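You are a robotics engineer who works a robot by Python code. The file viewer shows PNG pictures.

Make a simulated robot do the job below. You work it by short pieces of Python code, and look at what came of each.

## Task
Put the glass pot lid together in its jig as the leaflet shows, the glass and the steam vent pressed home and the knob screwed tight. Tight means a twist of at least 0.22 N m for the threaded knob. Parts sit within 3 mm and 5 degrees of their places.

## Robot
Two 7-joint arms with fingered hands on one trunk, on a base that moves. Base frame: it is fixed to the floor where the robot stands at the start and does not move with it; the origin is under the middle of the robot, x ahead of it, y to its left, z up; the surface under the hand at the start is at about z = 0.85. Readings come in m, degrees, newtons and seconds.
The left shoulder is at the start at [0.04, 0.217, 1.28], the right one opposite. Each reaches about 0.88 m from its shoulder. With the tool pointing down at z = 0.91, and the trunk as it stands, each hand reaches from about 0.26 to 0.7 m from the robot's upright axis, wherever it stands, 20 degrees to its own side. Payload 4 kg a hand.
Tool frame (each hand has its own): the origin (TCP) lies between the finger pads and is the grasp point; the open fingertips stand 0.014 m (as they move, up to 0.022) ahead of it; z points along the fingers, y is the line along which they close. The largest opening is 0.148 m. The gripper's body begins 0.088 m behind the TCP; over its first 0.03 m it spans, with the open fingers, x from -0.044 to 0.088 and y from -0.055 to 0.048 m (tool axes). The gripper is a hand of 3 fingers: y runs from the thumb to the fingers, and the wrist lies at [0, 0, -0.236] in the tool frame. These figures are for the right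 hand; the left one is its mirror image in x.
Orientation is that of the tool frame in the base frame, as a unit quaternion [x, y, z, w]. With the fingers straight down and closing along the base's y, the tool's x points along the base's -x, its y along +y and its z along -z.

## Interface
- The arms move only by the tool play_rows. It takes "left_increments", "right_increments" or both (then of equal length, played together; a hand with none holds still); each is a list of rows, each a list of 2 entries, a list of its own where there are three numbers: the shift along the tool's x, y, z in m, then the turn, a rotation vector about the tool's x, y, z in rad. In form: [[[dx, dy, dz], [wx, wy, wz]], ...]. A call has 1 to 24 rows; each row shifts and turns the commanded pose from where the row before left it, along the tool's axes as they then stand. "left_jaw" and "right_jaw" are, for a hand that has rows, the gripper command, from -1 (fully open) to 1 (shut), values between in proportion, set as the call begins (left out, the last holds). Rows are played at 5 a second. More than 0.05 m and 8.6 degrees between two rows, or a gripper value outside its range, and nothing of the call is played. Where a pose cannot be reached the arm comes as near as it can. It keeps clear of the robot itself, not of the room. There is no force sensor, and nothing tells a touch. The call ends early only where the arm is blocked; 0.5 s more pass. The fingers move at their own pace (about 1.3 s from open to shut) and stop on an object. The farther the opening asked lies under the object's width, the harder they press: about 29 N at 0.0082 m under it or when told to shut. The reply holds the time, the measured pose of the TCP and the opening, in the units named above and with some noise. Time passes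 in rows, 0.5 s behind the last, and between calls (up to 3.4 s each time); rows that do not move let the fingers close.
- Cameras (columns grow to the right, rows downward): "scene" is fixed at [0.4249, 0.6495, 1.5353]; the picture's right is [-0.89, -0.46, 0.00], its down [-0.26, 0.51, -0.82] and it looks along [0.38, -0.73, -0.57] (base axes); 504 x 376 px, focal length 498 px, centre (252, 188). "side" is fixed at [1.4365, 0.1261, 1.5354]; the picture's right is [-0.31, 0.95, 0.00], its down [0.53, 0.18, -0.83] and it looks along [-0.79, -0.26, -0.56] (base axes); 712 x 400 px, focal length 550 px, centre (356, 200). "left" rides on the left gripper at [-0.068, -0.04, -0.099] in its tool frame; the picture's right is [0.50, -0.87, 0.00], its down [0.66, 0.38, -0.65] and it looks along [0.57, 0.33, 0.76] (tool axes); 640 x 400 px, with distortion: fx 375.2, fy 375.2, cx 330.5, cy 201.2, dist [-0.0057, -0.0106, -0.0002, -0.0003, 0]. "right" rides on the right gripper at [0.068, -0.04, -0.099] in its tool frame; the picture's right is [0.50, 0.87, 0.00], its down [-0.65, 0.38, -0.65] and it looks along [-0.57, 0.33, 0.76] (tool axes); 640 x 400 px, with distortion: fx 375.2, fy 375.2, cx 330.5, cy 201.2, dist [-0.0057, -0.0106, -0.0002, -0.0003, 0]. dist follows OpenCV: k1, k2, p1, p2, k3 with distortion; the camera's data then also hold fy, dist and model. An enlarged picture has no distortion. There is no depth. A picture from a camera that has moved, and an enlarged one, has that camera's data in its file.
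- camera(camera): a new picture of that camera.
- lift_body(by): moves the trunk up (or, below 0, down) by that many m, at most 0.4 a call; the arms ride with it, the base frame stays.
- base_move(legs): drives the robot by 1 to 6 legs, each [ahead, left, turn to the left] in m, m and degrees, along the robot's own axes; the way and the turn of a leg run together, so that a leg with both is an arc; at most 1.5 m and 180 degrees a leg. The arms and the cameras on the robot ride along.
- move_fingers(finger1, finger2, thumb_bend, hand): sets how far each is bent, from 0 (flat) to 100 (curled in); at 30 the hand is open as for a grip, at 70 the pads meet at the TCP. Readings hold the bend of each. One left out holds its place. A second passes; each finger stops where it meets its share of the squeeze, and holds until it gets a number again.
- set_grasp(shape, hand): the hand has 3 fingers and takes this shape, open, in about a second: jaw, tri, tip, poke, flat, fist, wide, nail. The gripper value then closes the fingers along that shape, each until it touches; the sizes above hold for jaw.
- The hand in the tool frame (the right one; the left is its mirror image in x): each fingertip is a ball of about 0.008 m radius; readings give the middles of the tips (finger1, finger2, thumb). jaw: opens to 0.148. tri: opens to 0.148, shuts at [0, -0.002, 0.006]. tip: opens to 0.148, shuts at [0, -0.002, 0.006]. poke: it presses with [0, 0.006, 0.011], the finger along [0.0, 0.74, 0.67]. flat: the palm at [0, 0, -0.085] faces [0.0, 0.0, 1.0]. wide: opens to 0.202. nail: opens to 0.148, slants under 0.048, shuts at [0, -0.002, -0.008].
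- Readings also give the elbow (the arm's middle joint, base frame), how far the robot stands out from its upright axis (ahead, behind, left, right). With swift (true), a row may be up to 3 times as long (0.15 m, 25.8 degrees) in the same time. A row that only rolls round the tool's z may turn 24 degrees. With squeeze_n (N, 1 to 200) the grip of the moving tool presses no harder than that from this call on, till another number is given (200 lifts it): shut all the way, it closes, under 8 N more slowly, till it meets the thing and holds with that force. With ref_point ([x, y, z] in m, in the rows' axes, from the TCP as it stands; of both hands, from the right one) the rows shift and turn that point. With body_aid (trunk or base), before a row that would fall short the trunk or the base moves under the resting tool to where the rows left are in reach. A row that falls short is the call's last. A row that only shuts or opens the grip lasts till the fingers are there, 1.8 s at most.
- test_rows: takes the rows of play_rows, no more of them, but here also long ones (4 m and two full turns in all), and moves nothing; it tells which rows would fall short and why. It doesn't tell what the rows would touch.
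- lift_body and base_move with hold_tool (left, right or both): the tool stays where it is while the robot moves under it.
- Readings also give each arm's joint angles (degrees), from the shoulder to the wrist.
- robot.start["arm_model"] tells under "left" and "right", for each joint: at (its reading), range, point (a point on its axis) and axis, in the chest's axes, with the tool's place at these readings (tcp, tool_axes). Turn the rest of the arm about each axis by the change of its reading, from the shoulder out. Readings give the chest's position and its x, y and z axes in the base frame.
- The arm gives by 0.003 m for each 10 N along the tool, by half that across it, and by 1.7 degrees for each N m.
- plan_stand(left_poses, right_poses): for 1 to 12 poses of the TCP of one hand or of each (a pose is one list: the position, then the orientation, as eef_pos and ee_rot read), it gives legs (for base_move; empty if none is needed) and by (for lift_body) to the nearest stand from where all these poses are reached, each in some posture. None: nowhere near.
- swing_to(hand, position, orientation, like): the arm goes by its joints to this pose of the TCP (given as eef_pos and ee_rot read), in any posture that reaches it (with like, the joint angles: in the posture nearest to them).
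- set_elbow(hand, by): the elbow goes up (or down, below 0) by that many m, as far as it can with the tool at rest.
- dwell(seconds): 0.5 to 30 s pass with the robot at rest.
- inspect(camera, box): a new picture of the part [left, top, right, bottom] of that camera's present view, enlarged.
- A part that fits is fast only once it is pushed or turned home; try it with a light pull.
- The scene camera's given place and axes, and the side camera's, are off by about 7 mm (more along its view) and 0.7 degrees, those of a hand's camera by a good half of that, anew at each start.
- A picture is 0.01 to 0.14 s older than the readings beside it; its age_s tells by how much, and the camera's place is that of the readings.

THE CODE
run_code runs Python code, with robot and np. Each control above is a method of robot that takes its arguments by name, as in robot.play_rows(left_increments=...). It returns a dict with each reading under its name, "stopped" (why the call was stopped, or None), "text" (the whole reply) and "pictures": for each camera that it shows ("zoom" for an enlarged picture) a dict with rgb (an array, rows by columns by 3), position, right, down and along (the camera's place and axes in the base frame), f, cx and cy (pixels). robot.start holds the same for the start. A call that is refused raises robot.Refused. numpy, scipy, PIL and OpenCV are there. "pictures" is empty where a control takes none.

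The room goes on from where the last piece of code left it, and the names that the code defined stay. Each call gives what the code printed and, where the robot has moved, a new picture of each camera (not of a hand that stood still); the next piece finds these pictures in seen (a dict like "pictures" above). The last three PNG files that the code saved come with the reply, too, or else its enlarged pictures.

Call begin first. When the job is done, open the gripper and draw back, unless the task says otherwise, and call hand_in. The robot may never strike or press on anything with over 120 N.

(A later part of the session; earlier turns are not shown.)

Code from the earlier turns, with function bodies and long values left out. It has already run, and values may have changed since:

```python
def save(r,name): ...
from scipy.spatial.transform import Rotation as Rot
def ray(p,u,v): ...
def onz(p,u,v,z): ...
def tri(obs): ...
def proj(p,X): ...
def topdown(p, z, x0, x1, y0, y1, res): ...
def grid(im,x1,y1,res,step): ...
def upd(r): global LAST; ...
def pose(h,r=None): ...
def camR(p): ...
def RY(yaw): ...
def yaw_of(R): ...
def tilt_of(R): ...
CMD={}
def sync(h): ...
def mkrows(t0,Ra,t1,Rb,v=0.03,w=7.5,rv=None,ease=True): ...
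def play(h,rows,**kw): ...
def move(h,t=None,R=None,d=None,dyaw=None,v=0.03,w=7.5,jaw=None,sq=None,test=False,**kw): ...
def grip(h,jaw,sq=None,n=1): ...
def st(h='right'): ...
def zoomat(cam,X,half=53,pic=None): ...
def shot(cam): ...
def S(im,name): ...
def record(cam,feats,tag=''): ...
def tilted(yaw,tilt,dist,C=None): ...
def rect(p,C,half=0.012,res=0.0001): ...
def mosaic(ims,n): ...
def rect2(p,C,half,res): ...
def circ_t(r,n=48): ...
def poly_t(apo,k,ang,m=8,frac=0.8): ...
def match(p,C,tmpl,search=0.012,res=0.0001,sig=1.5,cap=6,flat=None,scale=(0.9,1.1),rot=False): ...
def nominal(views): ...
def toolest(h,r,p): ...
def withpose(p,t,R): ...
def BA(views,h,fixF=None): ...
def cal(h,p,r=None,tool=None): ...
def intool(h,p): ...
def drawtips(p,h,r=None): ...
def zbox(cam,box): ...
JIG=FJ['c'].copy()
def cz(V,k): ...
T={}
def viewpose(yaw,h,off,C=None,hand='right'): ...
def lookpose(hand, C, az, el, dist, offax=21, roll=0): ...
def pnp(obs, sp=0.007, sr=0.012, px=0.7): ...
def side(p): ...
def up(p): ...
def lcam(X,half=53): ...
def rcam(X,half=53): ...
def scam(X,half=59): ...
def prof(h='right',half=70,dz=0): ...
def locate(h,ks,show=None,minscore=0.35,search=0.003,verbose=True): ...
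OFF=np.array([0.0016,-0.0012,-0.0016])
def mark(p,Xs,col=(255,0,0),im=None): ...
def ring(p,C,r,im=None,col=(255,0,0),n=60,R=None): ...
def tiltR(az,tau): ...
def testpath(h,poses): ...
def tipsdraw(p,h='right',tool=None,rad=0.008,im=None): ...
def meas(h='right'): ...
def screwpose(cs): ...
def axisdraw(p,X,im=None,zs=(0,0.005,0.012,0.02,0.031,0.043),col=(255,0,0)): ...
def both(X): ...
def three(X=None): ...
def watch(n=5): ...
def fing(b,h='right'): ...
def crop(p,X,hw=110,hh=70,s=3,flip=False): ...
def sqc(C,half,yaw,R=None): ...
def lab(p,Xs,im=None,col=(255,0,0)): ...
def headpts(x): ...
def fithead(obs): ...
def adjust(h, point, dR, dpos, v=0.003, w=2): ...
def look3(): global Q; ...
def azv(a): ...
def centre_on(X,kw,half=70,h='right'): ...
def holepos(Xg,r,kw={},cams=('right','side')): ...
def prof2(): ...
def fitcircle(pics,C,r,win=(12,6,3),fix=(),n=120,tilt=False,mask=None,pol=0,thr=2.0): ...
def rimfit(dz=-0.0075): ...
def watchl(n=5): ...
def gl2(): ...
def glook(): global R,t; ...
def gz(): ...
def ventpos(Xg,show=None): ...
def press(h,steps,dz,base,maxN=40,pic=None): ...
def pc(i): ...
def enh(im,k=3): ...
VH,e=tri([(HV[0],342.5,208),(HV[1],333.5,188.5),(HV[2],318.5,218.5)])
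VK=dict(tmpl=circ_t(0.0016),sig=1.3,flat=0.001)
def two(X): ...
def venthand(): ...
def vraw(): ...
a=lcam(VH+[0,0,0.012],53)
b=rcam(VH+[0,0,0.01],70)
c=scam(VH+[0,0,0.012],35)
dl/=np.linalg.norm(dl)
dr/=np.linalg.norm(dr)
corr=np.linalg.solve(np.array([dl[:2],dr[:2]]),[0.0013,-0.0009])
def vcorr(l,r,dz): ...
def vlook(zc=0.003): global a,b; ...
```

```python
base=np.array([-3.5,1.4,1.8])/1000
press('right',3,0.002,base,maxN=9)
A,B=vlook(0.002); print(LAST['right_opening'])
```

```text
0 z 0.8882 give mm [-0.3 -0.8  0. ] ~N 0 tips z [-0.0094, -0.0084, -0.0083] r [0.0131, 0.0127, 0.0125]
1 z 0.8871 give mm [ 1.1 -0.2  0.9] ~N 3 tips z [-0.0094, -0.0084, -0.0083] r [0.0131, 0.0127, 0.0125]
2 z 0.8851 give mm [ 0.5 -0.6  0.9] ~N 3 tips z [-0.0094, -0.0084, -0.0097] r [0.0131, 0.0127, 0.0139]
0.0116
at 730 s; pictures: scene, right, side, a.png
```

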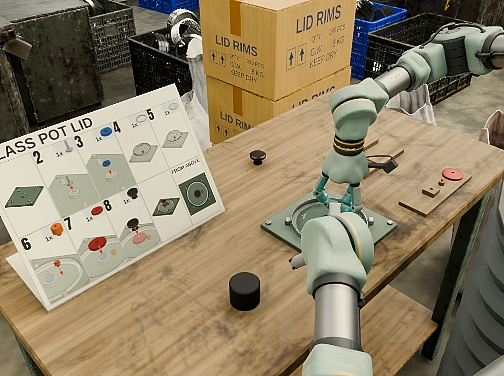

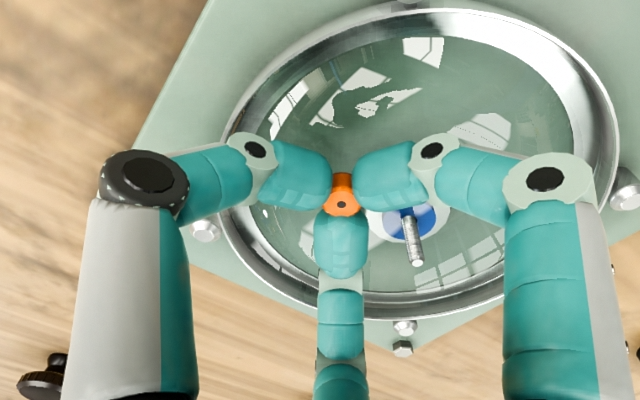

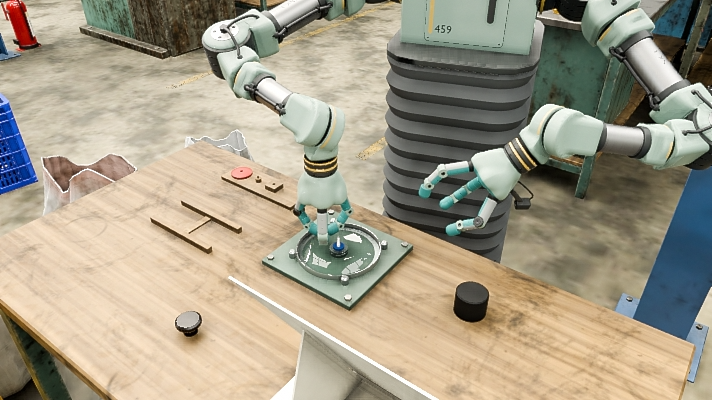

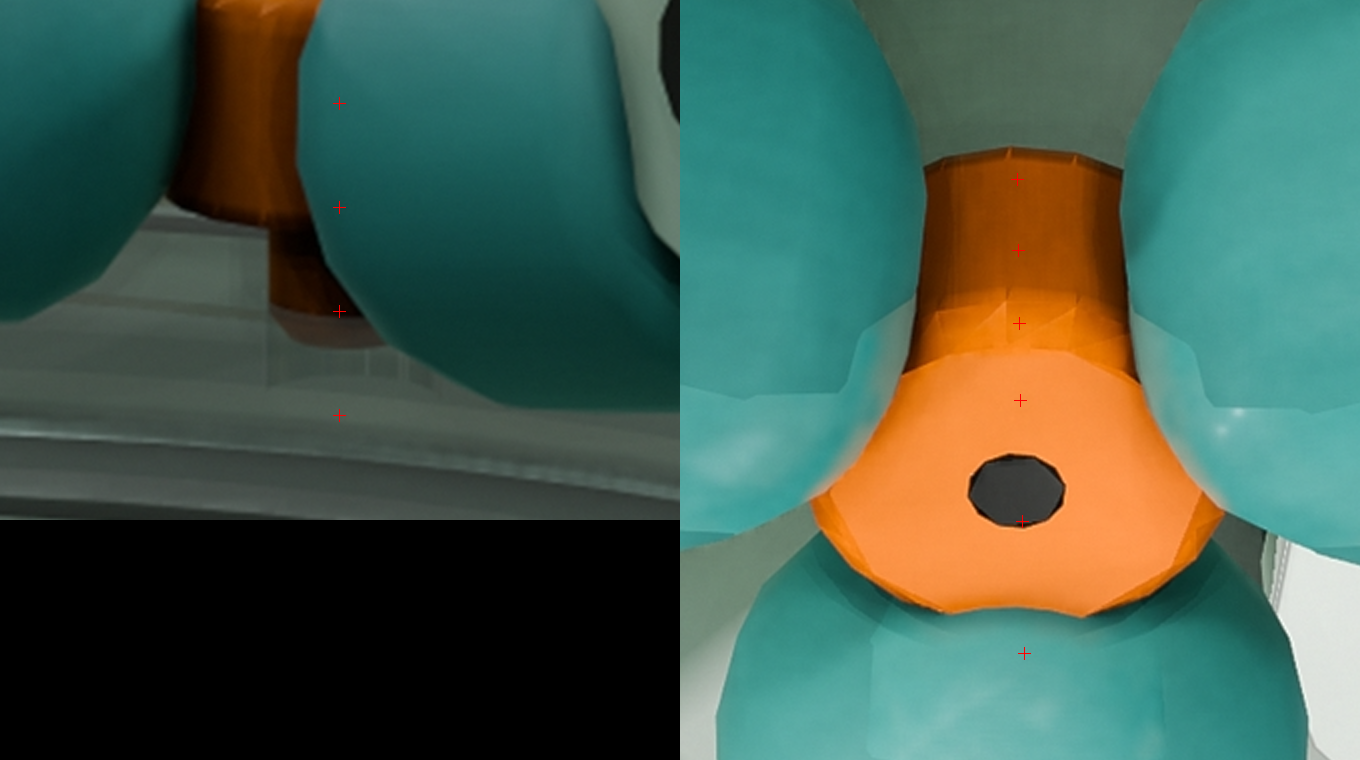

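```python
ims=[]
def pv(i):
    a=lcam(VH+[0,0,0.003],27); A=crop(a,VH+[0,0,0.003],110,95,2,flip=True)
    ims.append(axisdraw(A,VH,zs=(-0.004,0,0.004,0.008))); print('   ',vraw()[:3],LAST['right_opening'])
press('right',3,0.0012,base,maxN=12,pic=pv)
S(mosaic(ims,3),'a.png')
```

```text
0 z 0.8835 give mm [ 0.2 -0.4  0.5] ~N 2 tips z [-0.0094, -0.0084, -0.0097] r [0.0131, 0.0127, 0.0139]
    (np.float64(312.6), np.float64(225.5), 728) 0.0116
1 z 0.8827 give mm [-0.3 -0.1  0.9] ~N 3 tips z [-0.0094, -0.0083, -0.0097] r [0.0131, 0.0121, 0.0139]
    (np.float64(312.6), np.float64(223.0), 699) 0.0114
2 z 0.8824 give mm [-0.1 -0.1  1.8] ~N 6 tips z [-0.0094, -0.0095, -0.0097] r [0.0131, 0.0134, 0.0139]
    (np.float64(312.5), np.float64(222.2), 709) 0.0115
at 732 s; pictures: scene, side, a.png
```

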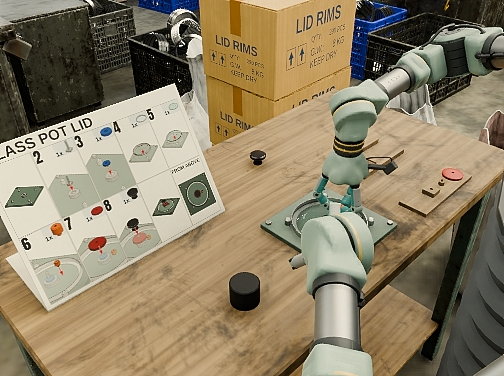

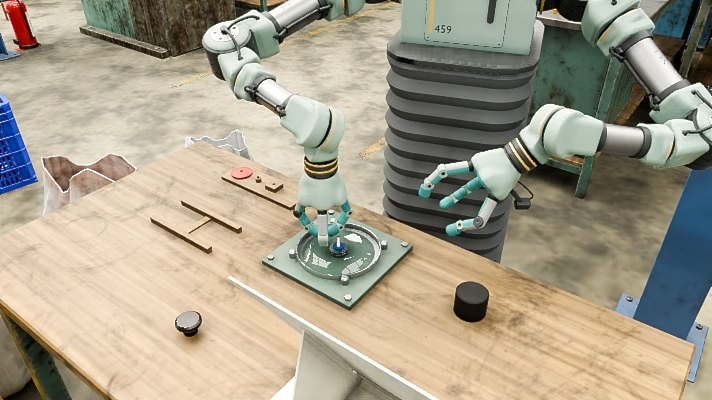

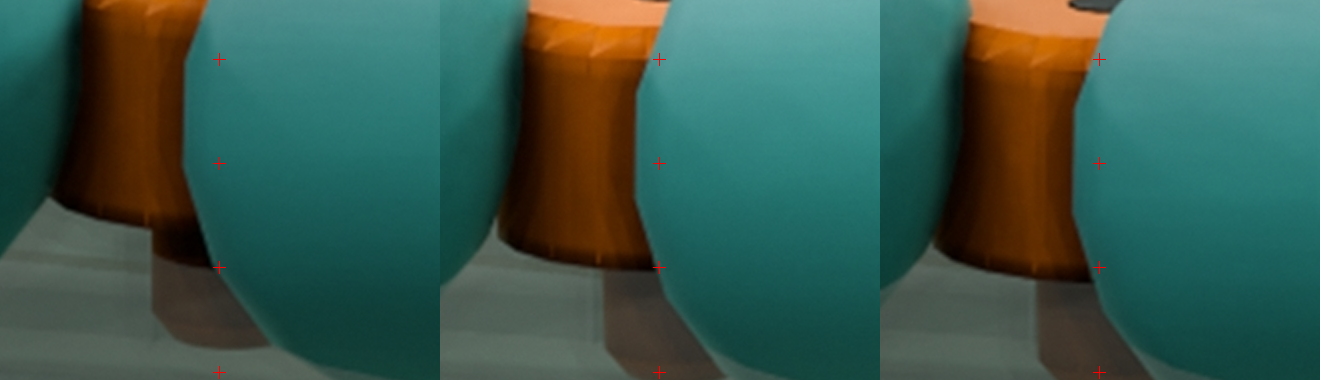

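```python
grip('right',0.66,200)
move('right',d=[0,0,0.03],v=0.005); st('right')
def vside(name='a.png',X=None):
    a=lcam(VH+[0,0,0.003],27); A=crop(a,VH+[0,0,0.003],170,130,2,flip=True); return axisdraw(A,VH,zs=(-0.004,0,0.004,0.008,0.012)),A
i1,V0=vside()
S(mosaic([i1,rcam(VH+[0,0,0.005],53)['rgb']],2),'a.png')
```

```text
right pos [ 0.6525 -0.1989  0.9101] yaw -9.6 tilt [-0.09  0.35] meas-cmd mm [-3.6  0.2  1.3] rot [0.35 0.08 0.36] open 0.0257 J [74.7, 38.4, -92.5, 103.8, -134.3, 97.1, 137.0] clk 736.2
at 736 s; pictures: scene, right, side, a.png
```

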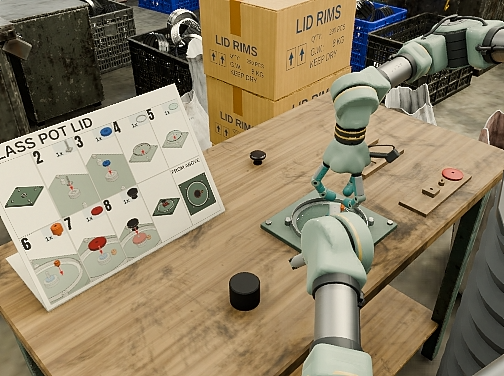

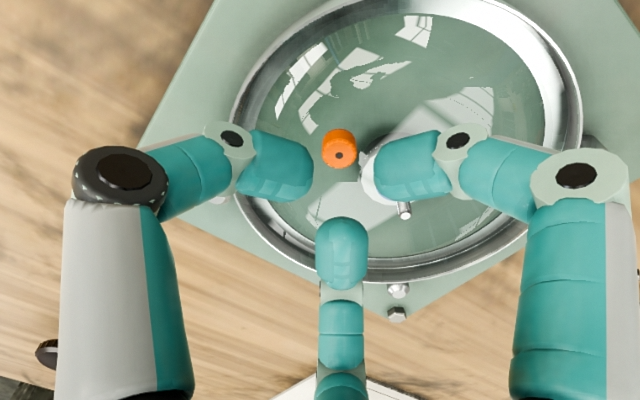

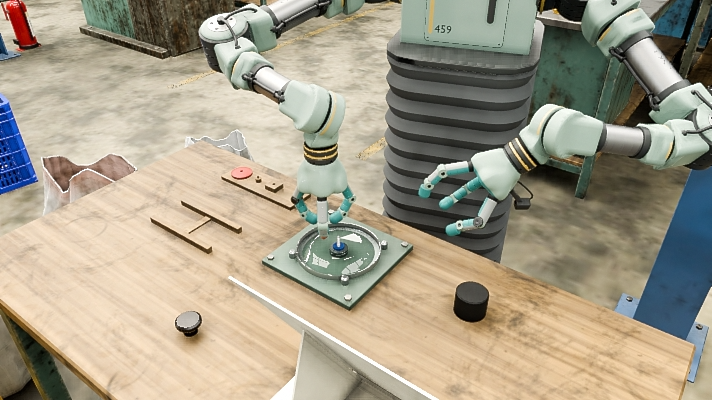

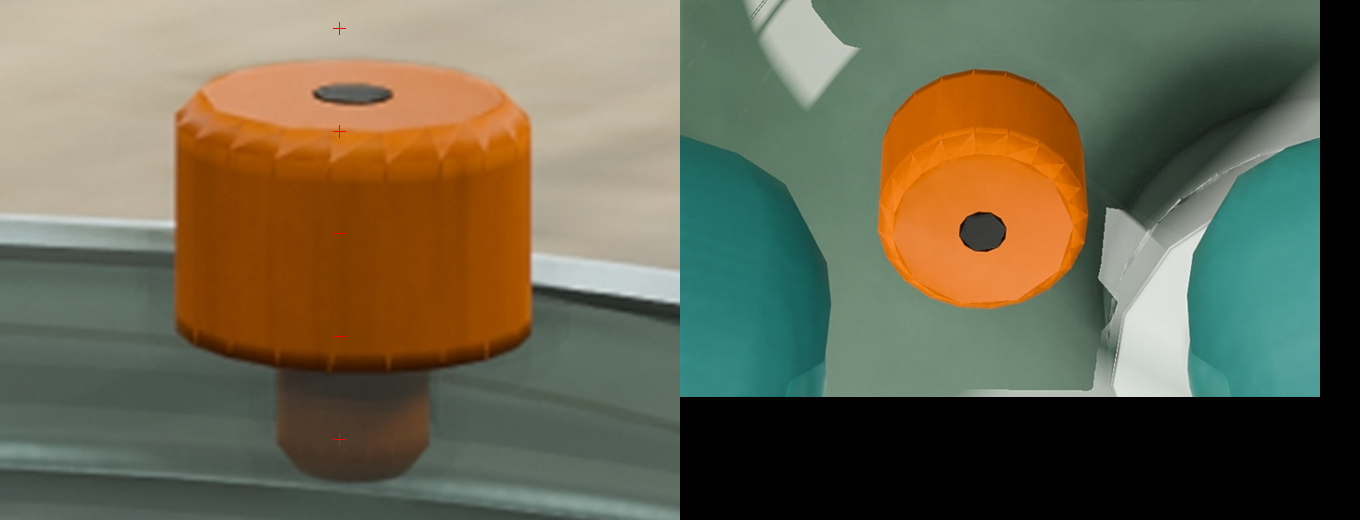

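```python
move('right',d=[0,0,0.012],v=0.01)
upd(robot.set_grasp(shape='tri',hand='right'))
VTOP=VH+[0,0,0.0097]
e,m,z=centre_on(VTOP,VK,70); print(e*1000,m['X'])
grip('right',1.0,200); upd(robot.dwell(seconds=0.5)); print(LAST['right_fingertips'])
move('right',d=[e[0],e[1],-0.012],v=0.004); st('right')
base=np.array([-3.5,0.8,1.7])/1000
ims=[]
def pv(i):
    a=lcam(VH+[0,0,0.005],27); A=crop(a,VH+[0,0,0.005],110,150,2,flip=True)
    ims.append(axisdraw(A,VH,zs=(-0.004,0,0.004,0.008)))
pv(0)
press('right',3,0.002,base,maxN=12,pic=pv)
S(mosaic(ims,4),'a.png')
```

```text
[ -0.4373  -1.2215 -29.4937] [ 0.6517 -0.1996  0.8921]
[[0.0049, 0.0024, 0.0064], [-0.0051, 0.0033, 0.0061], [0.0003, -0.0054, 0.0054]]
right pos [ 0.6537 -0.1994  0.9103] yaw -9.6 tilt [-0.09  0.24] meas-cmd mm [-1.9  1.   1.5] rot [0.24 0.09 0.36] open 0.0001 J [74.7, 38.6, -92.4, 103.7, -134.3, 97.2, 136.7] clk 746.2
0 z 0.9096 give mm [ 0.3 -0.2  1.1] ~N 4 tips z [0.0064, 0.0061, 0.0054] r [0.0055, 0.0061, 0.0054]
1 z 0.9069 give mm [-0.1  0.1  0.4] ~N 1 tips z [0.0064, 0.0061, 0.0054] r [0.0055, 0.0061, 0.0054]
2 z 0.9067 give mm [-0.3  0.6  2.2] ~N 7 tips z [0.0064, 0.0061, 0.0054] r [0.0055, 0.0061, 0.0054]
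at 750 s; pictures: scene, right, side, a.png
```

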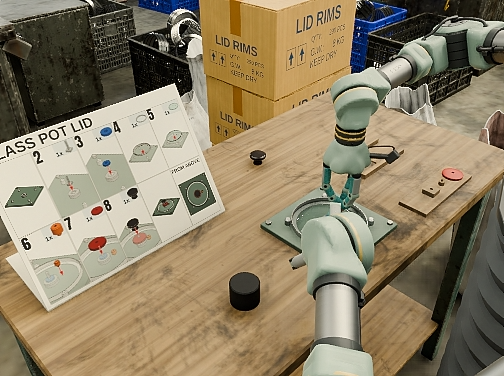

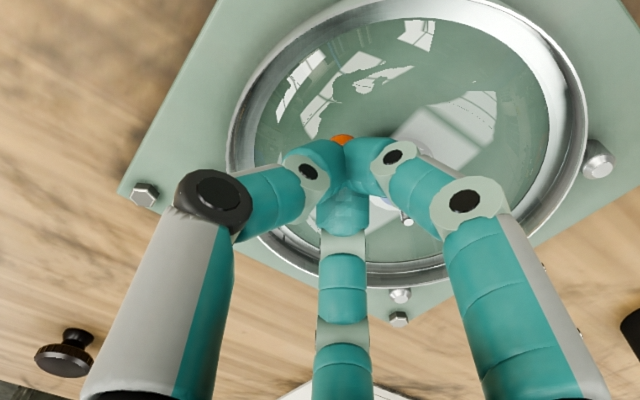

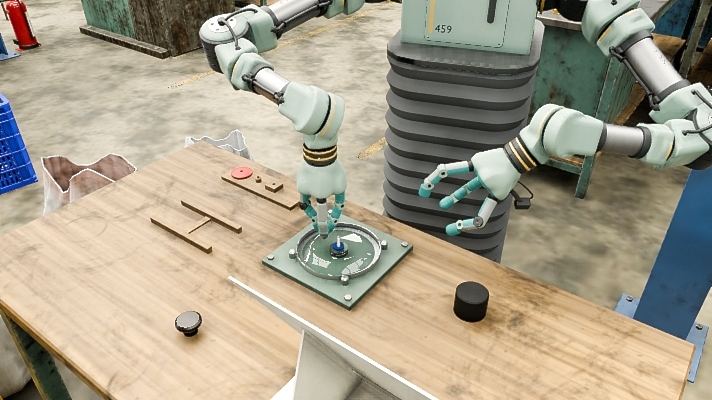

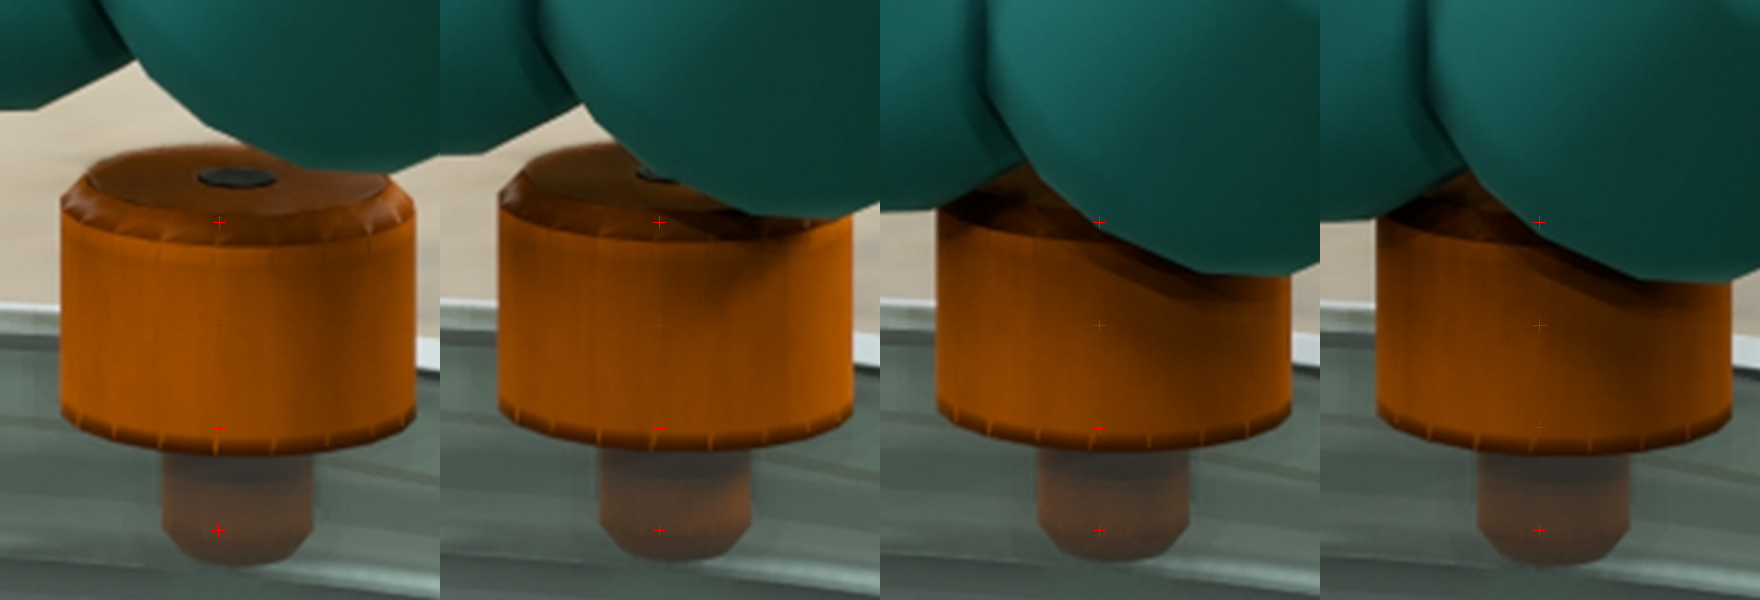

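```python
ims=[]
press('right',5,0.002,base,maxN=28,pic=pv)
st('right')
S(mosaic(ims,5),'a.png')
```

```text
0 z 0.9067 give mm [-0.6  1.8  4.2] ~N 14 tips z [0.0064, 0.0061, 0.0052] r [0.0055, 0.0061, 0.0061]
1 z 0.9064 give mm [-0.6  2.2  5.9] ~N 20 tips z [0.0064, 0.0061, 0.0052] r [0.0055, 0.0061, 0.0061]
2 z 0.9063 give mm [-0.5  2.2  7.8] ~N 26 tips z [0.006, 0.0061, 0.0052] r [0.0052, 0.0061, 0.0061]
3 z 0.9063 give mm [-0.5  2.2  9.8] ~N 33 tips z [0.006, 0.0061, 0.0052] r [0.0052, 0.0061, 0.0061]
right pos [ 0.6516 -0.1974  0.9063] yaw -9.9 tilt [-0.1   0.12] meas-cmd mm [-4.   3.  11.5] rot [0.12 0.1  0.13] open 0.0001 J [74.0, 38.1, -92.4, 102.6, -134.4, 96.9, 136.3] clk 754.5
at 755 s; pictures: scene, side
```

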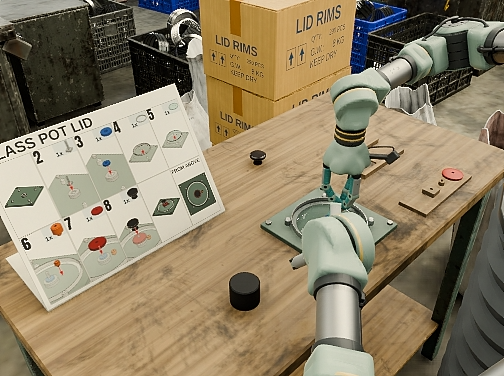

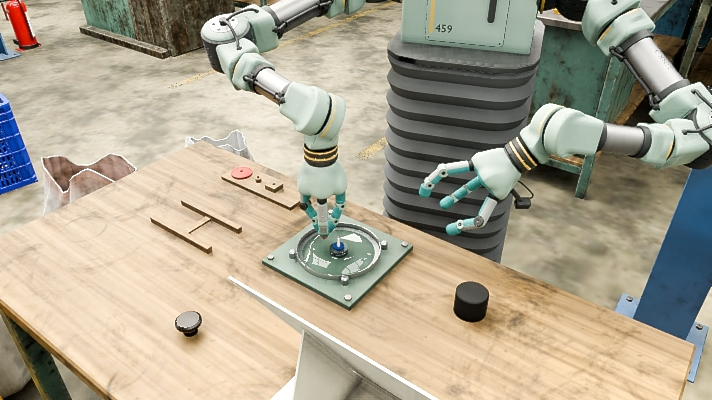

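```python
upd(robot.dwell(seconds=1.0))
S(mosaic(ims,4)[::2,::2],'b.png')
move('right',d=[0,0,0.04],v=0.006); st('right')
i2,V1=vside()
S(mosaic([i1,i2],2),'a.png')
```

```text
right pos [ 0.6518 -0.1999  0.9349] yaw -9.9 tilt [-0.24 -0.09] meas-cmd mm [-3.8  0.5  0.1] rot [-0.09  0.24  0.13] open 0.0001 J [78.6, 38.9, -93.3, 105.6, -131.9, 99.1, 137.1] clk 757.7
at 758 s; pictures: scene, right, side, b.png, a.png
```

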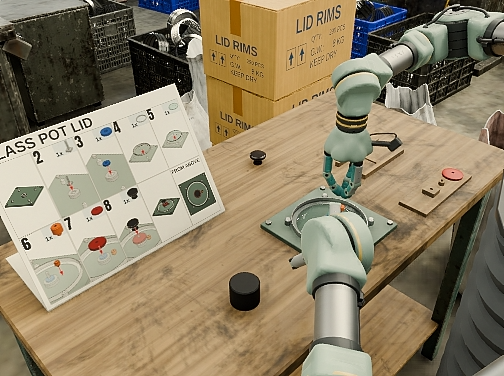

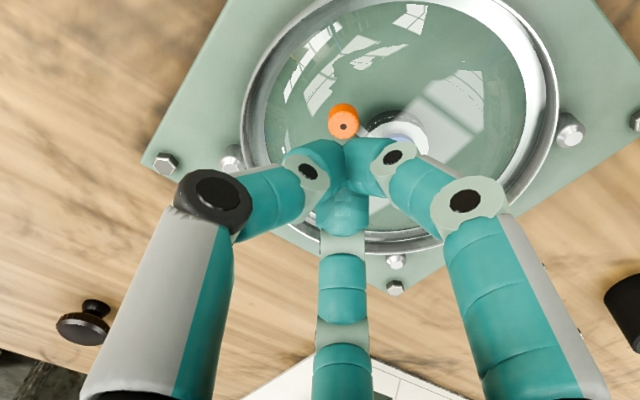

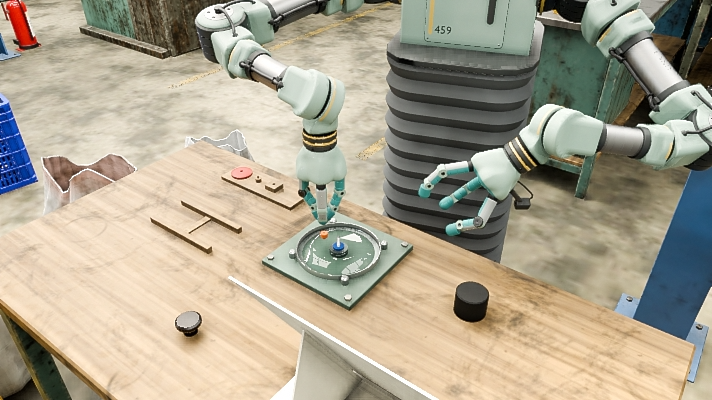

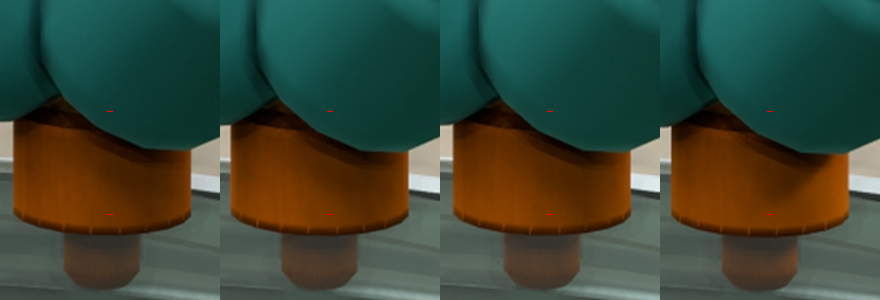

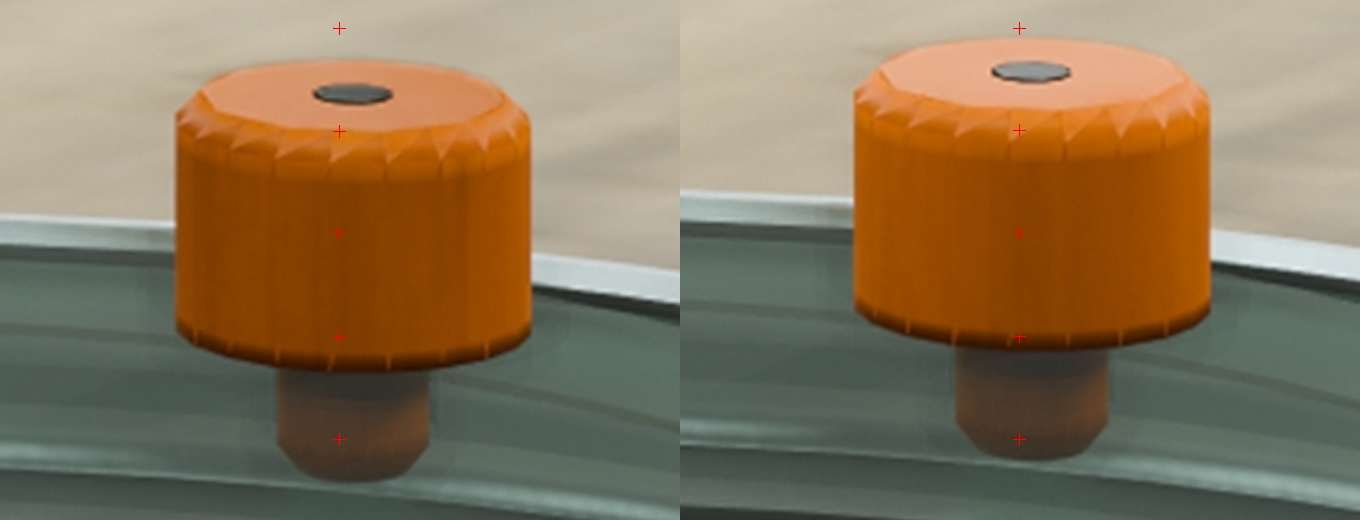

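```python
upd(robot.set_grasp(shape='nail',hand='right'))
grip('right',0.64,200)
move('right',d=[0,0,-0.035],v=0.008)
e,m,z=centre_on(VTOP,VK,70); print(e*1000,m['X']); st('right')
move('right',d=[e[0],e[1],-0.0155],v=0.004); st('right')
e,m,z=centre_on(VTOP,VK,70); print(e*1000,m['X'])
S(mosaic([z['rgb'],crop(lcam(VH,53),VH,300,150,1,flip=True)['rgb']],2),'a.png')
```

```text
[ 0.521   1.2616 -9.1792] [ 0.652  -0.1985  0.8921]
right pos [ 0.6513 -0.1998  0.9019] yaw -9.6 tilt [-0.24 -0.09] meas-cmd mm [-4.3  0.6  2.1] rot [-0.09  0.24  0.36] open 0.0273 J [74.7, 38.3, -93.9, 103.2, -134.0, 95.9, 137.5] clk 763.3
right pos [ 0.6523 -0.197   0.8843] yaw -9.6 tilt [-0.24 -0.09] meas-cmd mm [-3.9  2.1 -0. ] rot [-0.09  0.24  0.36] open 0.0273 J [72.9, 37.5, -94.0, 101.8, -135.0, 94.5, 137.8] clk 764.7
[-0.7961 -1.1189  8.0543] [ 0.6513 -0.1982  0.8921]
at 765 s; pictures: scene, right, side, a.png
```

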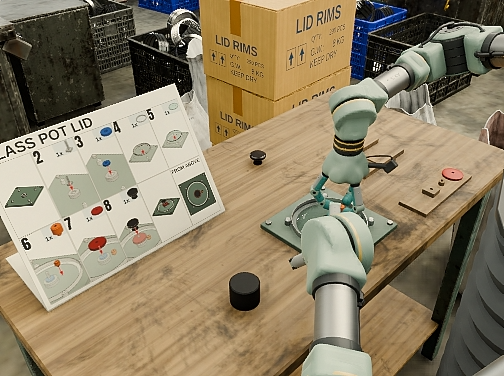

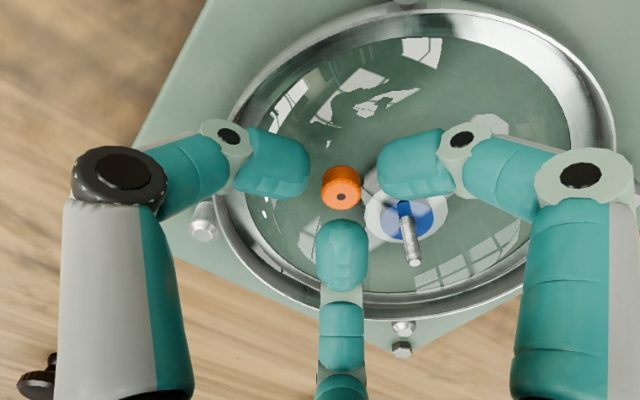

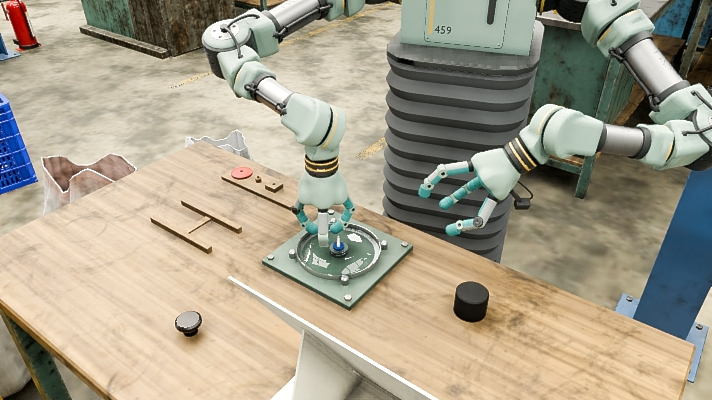

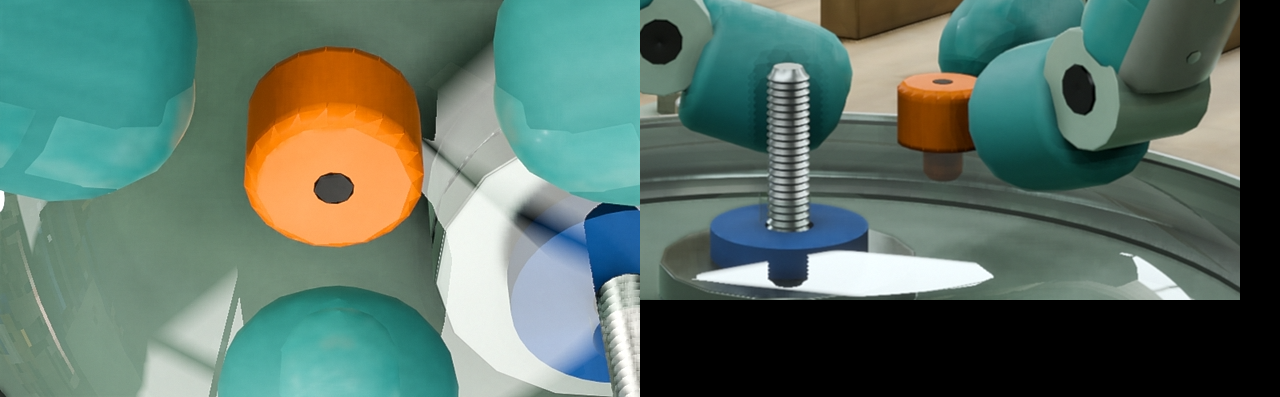

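```python
move('right',d=[e[0],e[1],-0.0013],v=0.002)
grip('right',0.78,200); grip('right',1.0,5); st('right'); watch(1)
RIMP=JIG*[1,1,0]+0.08*np.array([np.cos(np.radians(290)),np.sin(np.radians(290)),0])+[0,0,0.872]
def pulls():
    return [scam(JIG+[0,-0.02,0],59)['rgb'],crop(lcam(VH,40),VH,260,150,1,flip=True)['rgb']]
P0=pulls()
move('right',d=[0,0,0.003],v=0.001); st('right'); watch(1)
P1=pulls()
S(mosaic([P0[0],P1[0],P0[1],P1[1]],2),'a.png')
S(np.clip(128+(P1[0].astype(int)-P0[0])*2,0,255).astype(np.uint8),'b.png')
```

```text
right pos [ 0.6518 -0.1986  0.8825] yaw -9.8 tilt [-0.24 -0.09] meas-cmd mm [-3.6  1.6 -0.5] rot [-0.09  0.24  0.24] open 0.0102 J [72.7, 37.6, -94.1, 101.8, -135.1, 94.3, 137.9] clk 768.3
 r [12.9 13.3 12.8] z [-8.8 -7.9 -8.2] spread 0.0
right pos [ 0.6518 -0.1987  0.8853] yaw -9.6 tilt [-0.24 -0.09] meas-cmd mm [-3.6  1.5 -0.7] rot [-0.09  0.24  0.36] open 0.0102 J [72.9, 37.9, -94.0, 102.2, -135.0, 94.5, 137.8] clk 770.3
 r [11.2 13.3 12.8] z [-9.1 -7.9 -8.2] spread 0.0
at 771 s; pictures: scene, right, side, a.png, b.png
```

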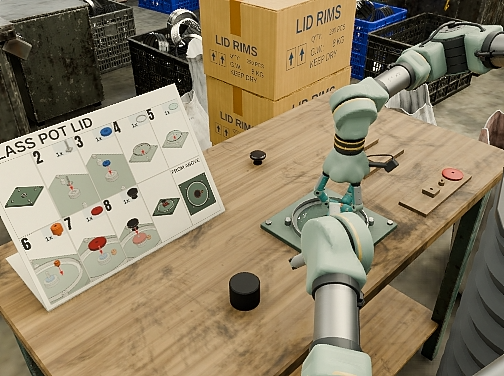

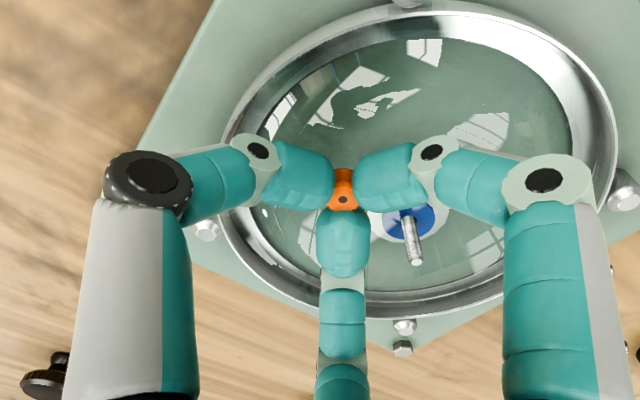

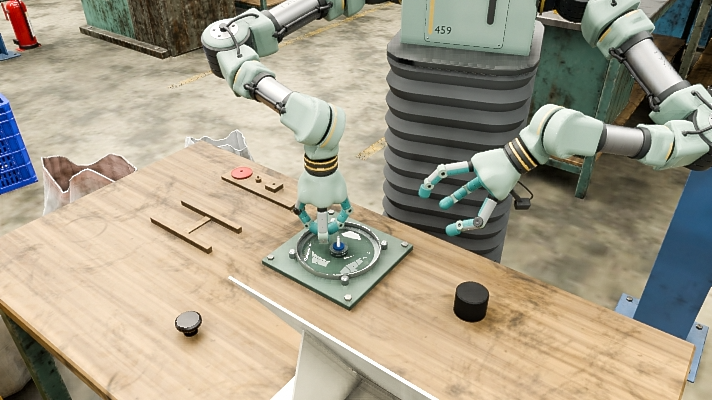

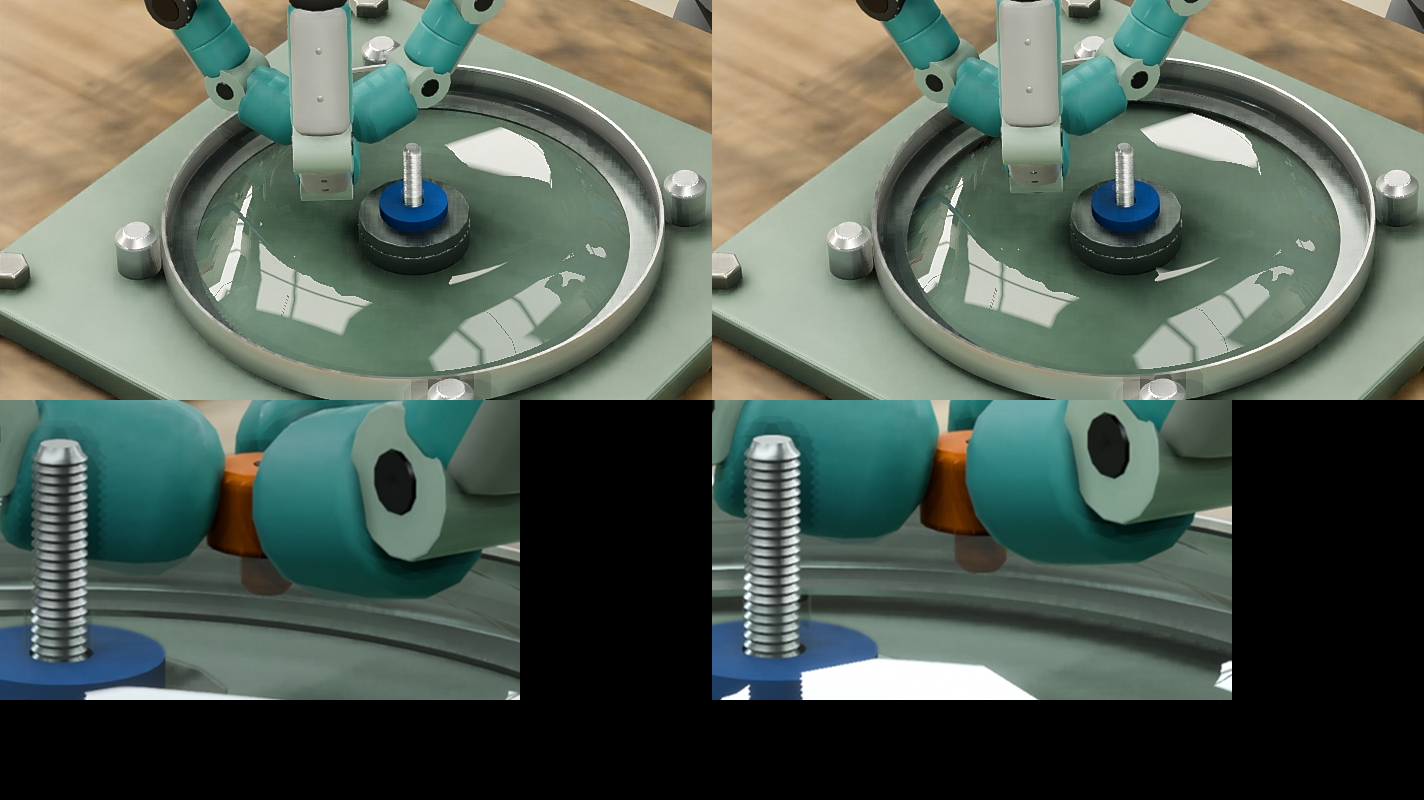

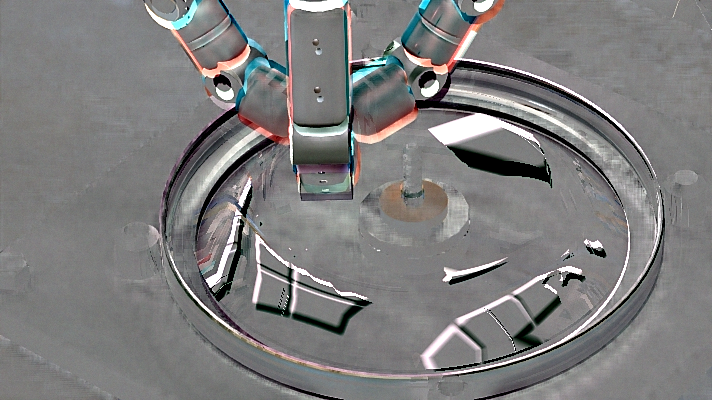

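```python
ang=3.3
Rz=Rot.from_euler('z',ang,degrees=True)
dp=Rz.apply(VH-JIG)-(VH-JIG); print(dp*1000)
move('right',d=[dp[0],dp[1],-0.001],dyaw=ang,v=0.001,w=1); st('right')
move('right',d=[0,0,-0.0025],v=0.001); st('right')
grip('right',0.64,200)
move('right',d=[0,0,0.03],v=0.006); st('right')
e,m,z=centre_on(VTOP+dp,VK,70); print(m['X'],np.degrees(np.arctan2(*(m['X']-JIG)[1::-1]))%360,np.hypot(*(m['X']-JIG)[:2]))
P2=pulls()
S(mosaic([P0[0],P2[0],z['rgb'],P2[1]],2),'a.png')
```

```text
[ 1.9965 -0.7085 -0.    ]
right pos [ 0.6534 -0.199   0.887 ] yaw -6.7 tilt [-0.46 -0.09] meas-cmd mm [-4.   1.9  2. ] rot [-0.09  0.46  0.05] open 0.0097 J [73.4, 37.6, -94.4, 101.3, -134.0, 94.1, 134.2] clk 772.5
right pos [ 0.6534 -0.199   0.8869] yaw -6.7 tilt [-0.46 -0.09] meas-cmd mm [-4.   1.9  4.4] rot [-0.09  0.46  0.05] open 0.0098 J [73.4, 37.6, -94.4, 101.2, -134.0, 94.0, 134.1] clk 773.6
right pos [ 0.6547 -0.1978  0.9121] yaw -6.7 tilt [-0.46 -0.09] meas-cmd mm [-2.7  3.1 -0.4] rot [-0.09  0.46  0.05] open 0.0257 J [76.2, 38.3, -93.8, 103.4, -132.9, 96.8, 133.8] clk 776.9
[ 0.6535 -0.1987  0.8921] 250.3346944432433 0.03650326072434322
at 777 s; pictures: scene, right, side, a.png
```

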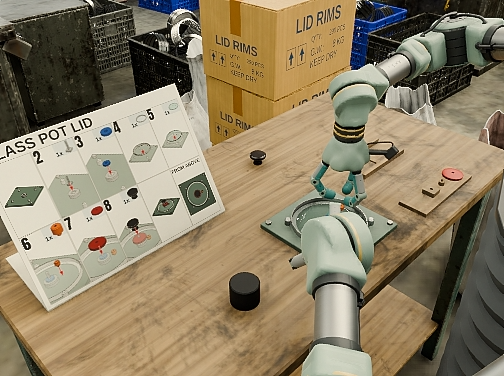

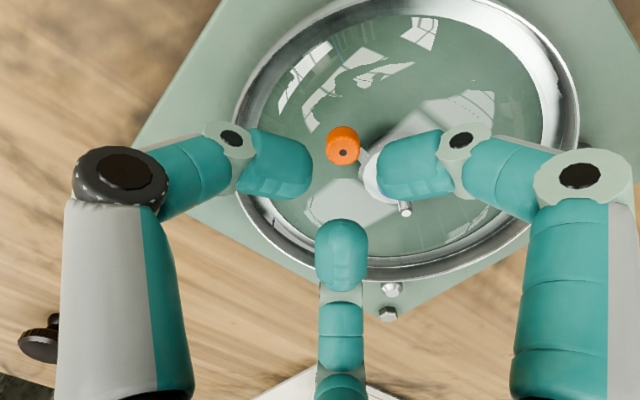

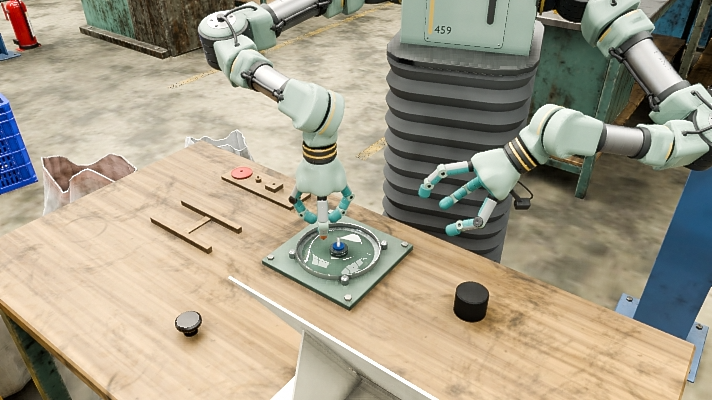

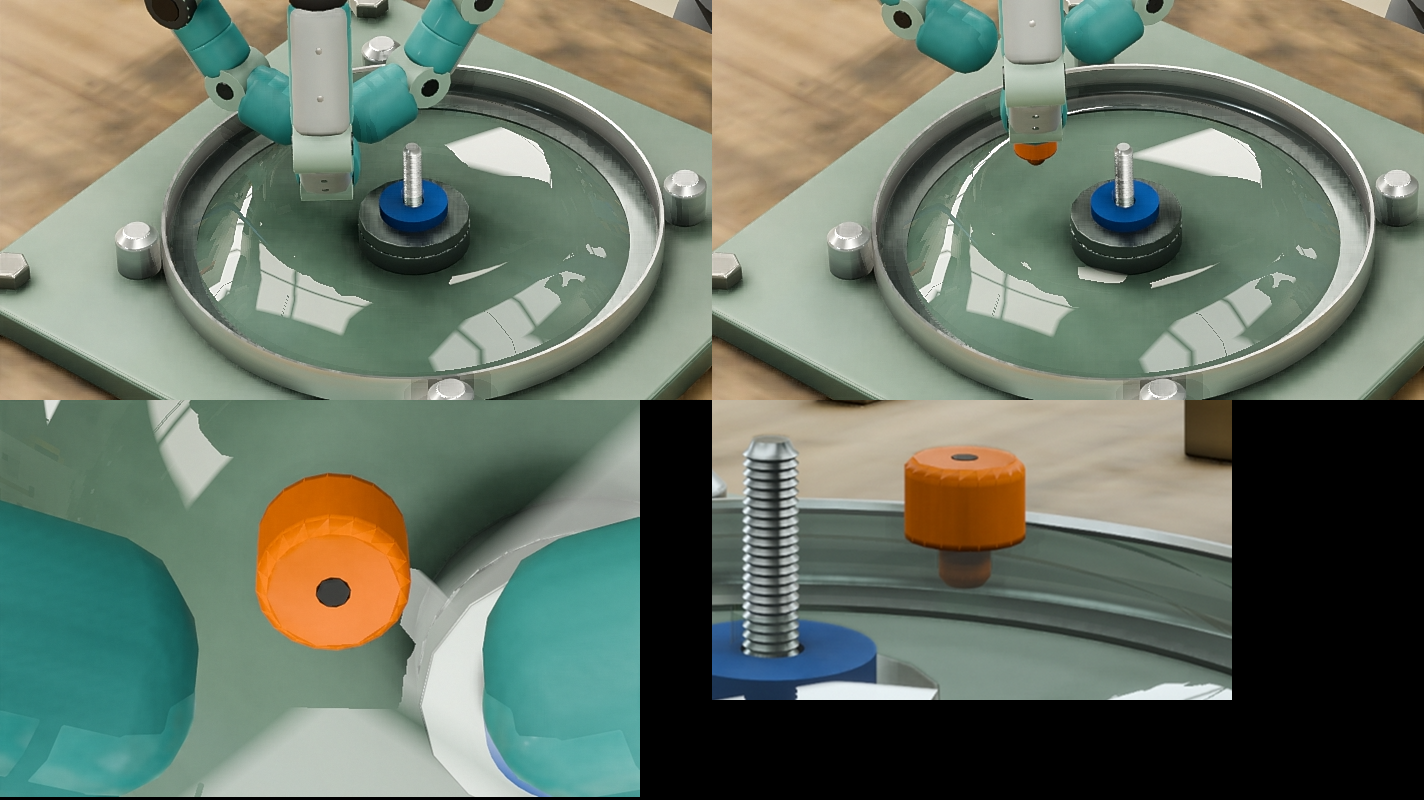

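```python
S(np.clip(128+(P2[0].astype(int)-P0[0])*2,0,255).astype(np.uint8),'b.png')
RD=np.array(T['red'][0]); print(T['red'][0], type(T['red']), len(T['red']))
move('right',d=[0,0,0.025],v=0.015)
print(move('right',t=RD*[1,1,0]+[0,0,0.915]+OFF,R=102,test=True))
move('right',t=RD*[1,1,0]+[0,0,0.935]+OFF,R=102,v=0.025,w=7)
for j in [0.2,0.28,0.32,0.36,0.42]:
    grip('right',j,200); upd(robot.dwell(seconds=0.5))
    F=np.array(LAST['right_fingertips'])*1000
    print(j,LAST['right_opening'],np.linalg.norm(F[:,:2],axis=1).round(1),F[:,2])
grip('right',0.2,200)
move('right',d=[0,0,-0.03],v=0.01); st('right')
z=rcam(RD,100); s=scam(RD,30)
S(mosaic([ring(z,RD+[0,0,-0.0099],0.024,ring(z,RD+[0,0,-0.004],0.024),col=(0,0,255)),ring(s,RD+[0,0,-0.0099],0.024,ring(s,RD+[0,0,-0.004],0.024),col=(0,0,255))],2),'a.png')
```

```text
[ 0.4612 -0.4815  0.8689] <class 'tuple'> 2
every row is in reach
right fingertips at the last pose, as now bent (base frame): [[0.453, -0.501, 0.924], [0.447, -0.466, 0.925], [0.481, -0.477, 0.923]]
0.2 0.0582 [37.3 36.9 37.5] [-2.2 -1.3 -2.1]
0.28 0.0512 [34.2 34.9 33.6] [-5.1 -4.6 -4.7]
0.32 0.0516 [31.8 33.5 33.3] [-7.3 -6.4 -6.2]
0.36 0.048 [31.2 31.2 31.9] [-7.9 -7.5 -7.6]
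0.42 0.0411 [28.6 28.3 28.8] [-7.5 -7.7 -7.9]
right pos [ 0.4615 -0.4815  0.9045] yaw 102.2 tilt [0.07 0.09] meas-cmd mm [-1.3  1.2  1.1] rot [ 0.09 -0.07  0.18] open 0.059 J [83.9, 91.4, -113.2, 123.2, -129.0, 77.4, 1.7] clk 792.2
at 792 s; pictures: scene, right, side, b.png, a.png
```

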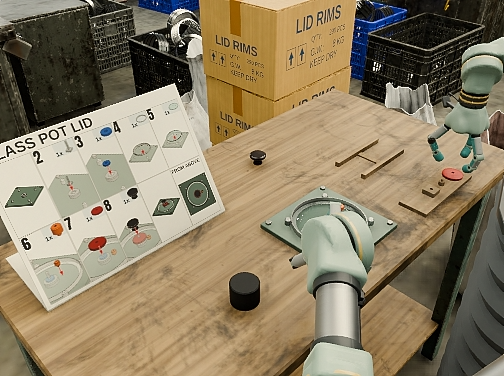

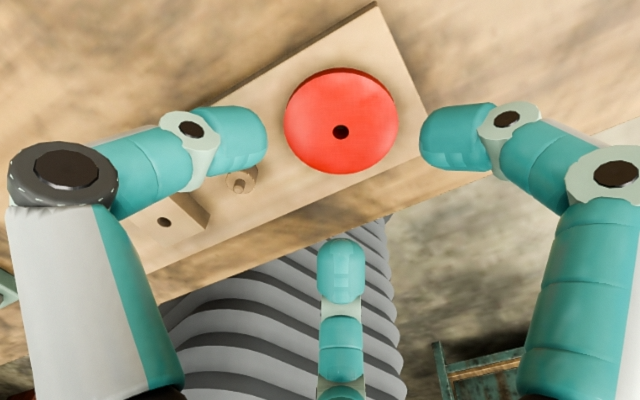

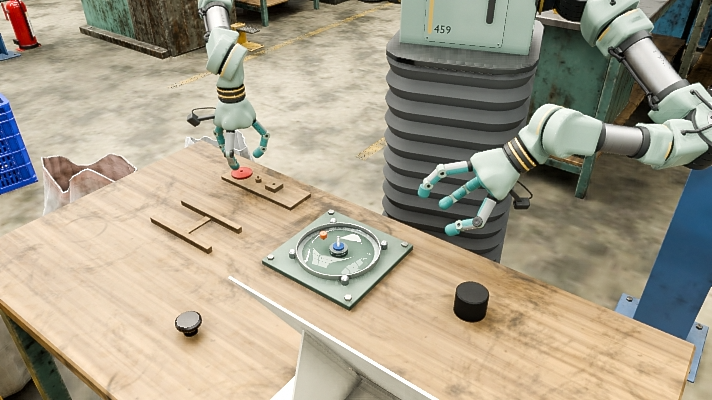

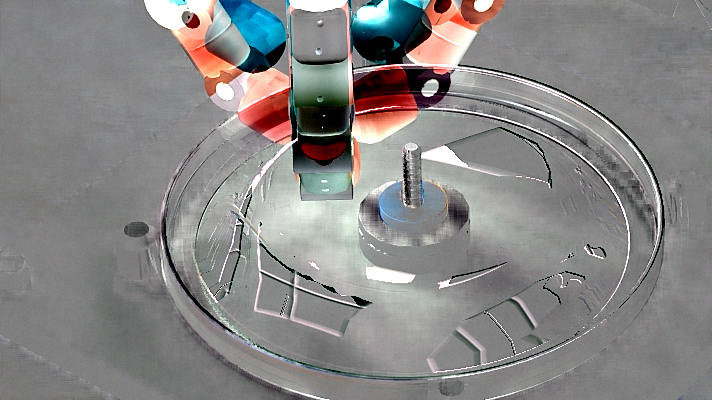

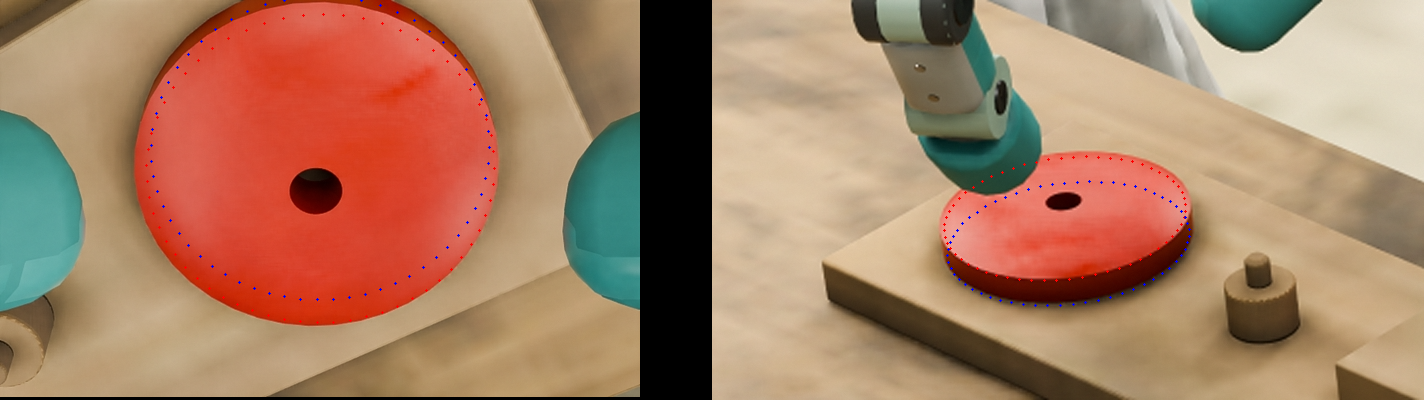

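```python
print({k:(v if k!='tmpl' else np.hypot(*v[0][0])) for k,v in T['red'][1].items()})
RK=T['red'][1]
move('right',d=[0,0,-0.027],v=0.008)
for k in range(2):
    e,m,z=centre_on(RD,RK,100); print(e*1000,m['X'])
    if np.hypot(e[0],e[1])>0.0004: move('right',d=[e[0],e[1],0],v=0.003)
st('right')
move('right',d=[0,0,-0.009],v=0.003); st('right')
e,m,z=centre_on(RD,RK,130); print(e*1000,m['X'])
S(mosaic([tipsdraw(z),tipsdraw(scam(RD,35))],2),'a.png')
```

```text
Traceback (most recent call last):
  File "code124", line 1, in <module>
    print({k:(v if k!='tmpl' else np.hypot(*v[0][0])) for k,v in T['red'][1].items()})
                                                                 ^^^^^^^^^^^^^^^^^
AttributeError: 'list' object has no attribute 'items'
at 792 s; pictures: none, as the robot has not moved
```

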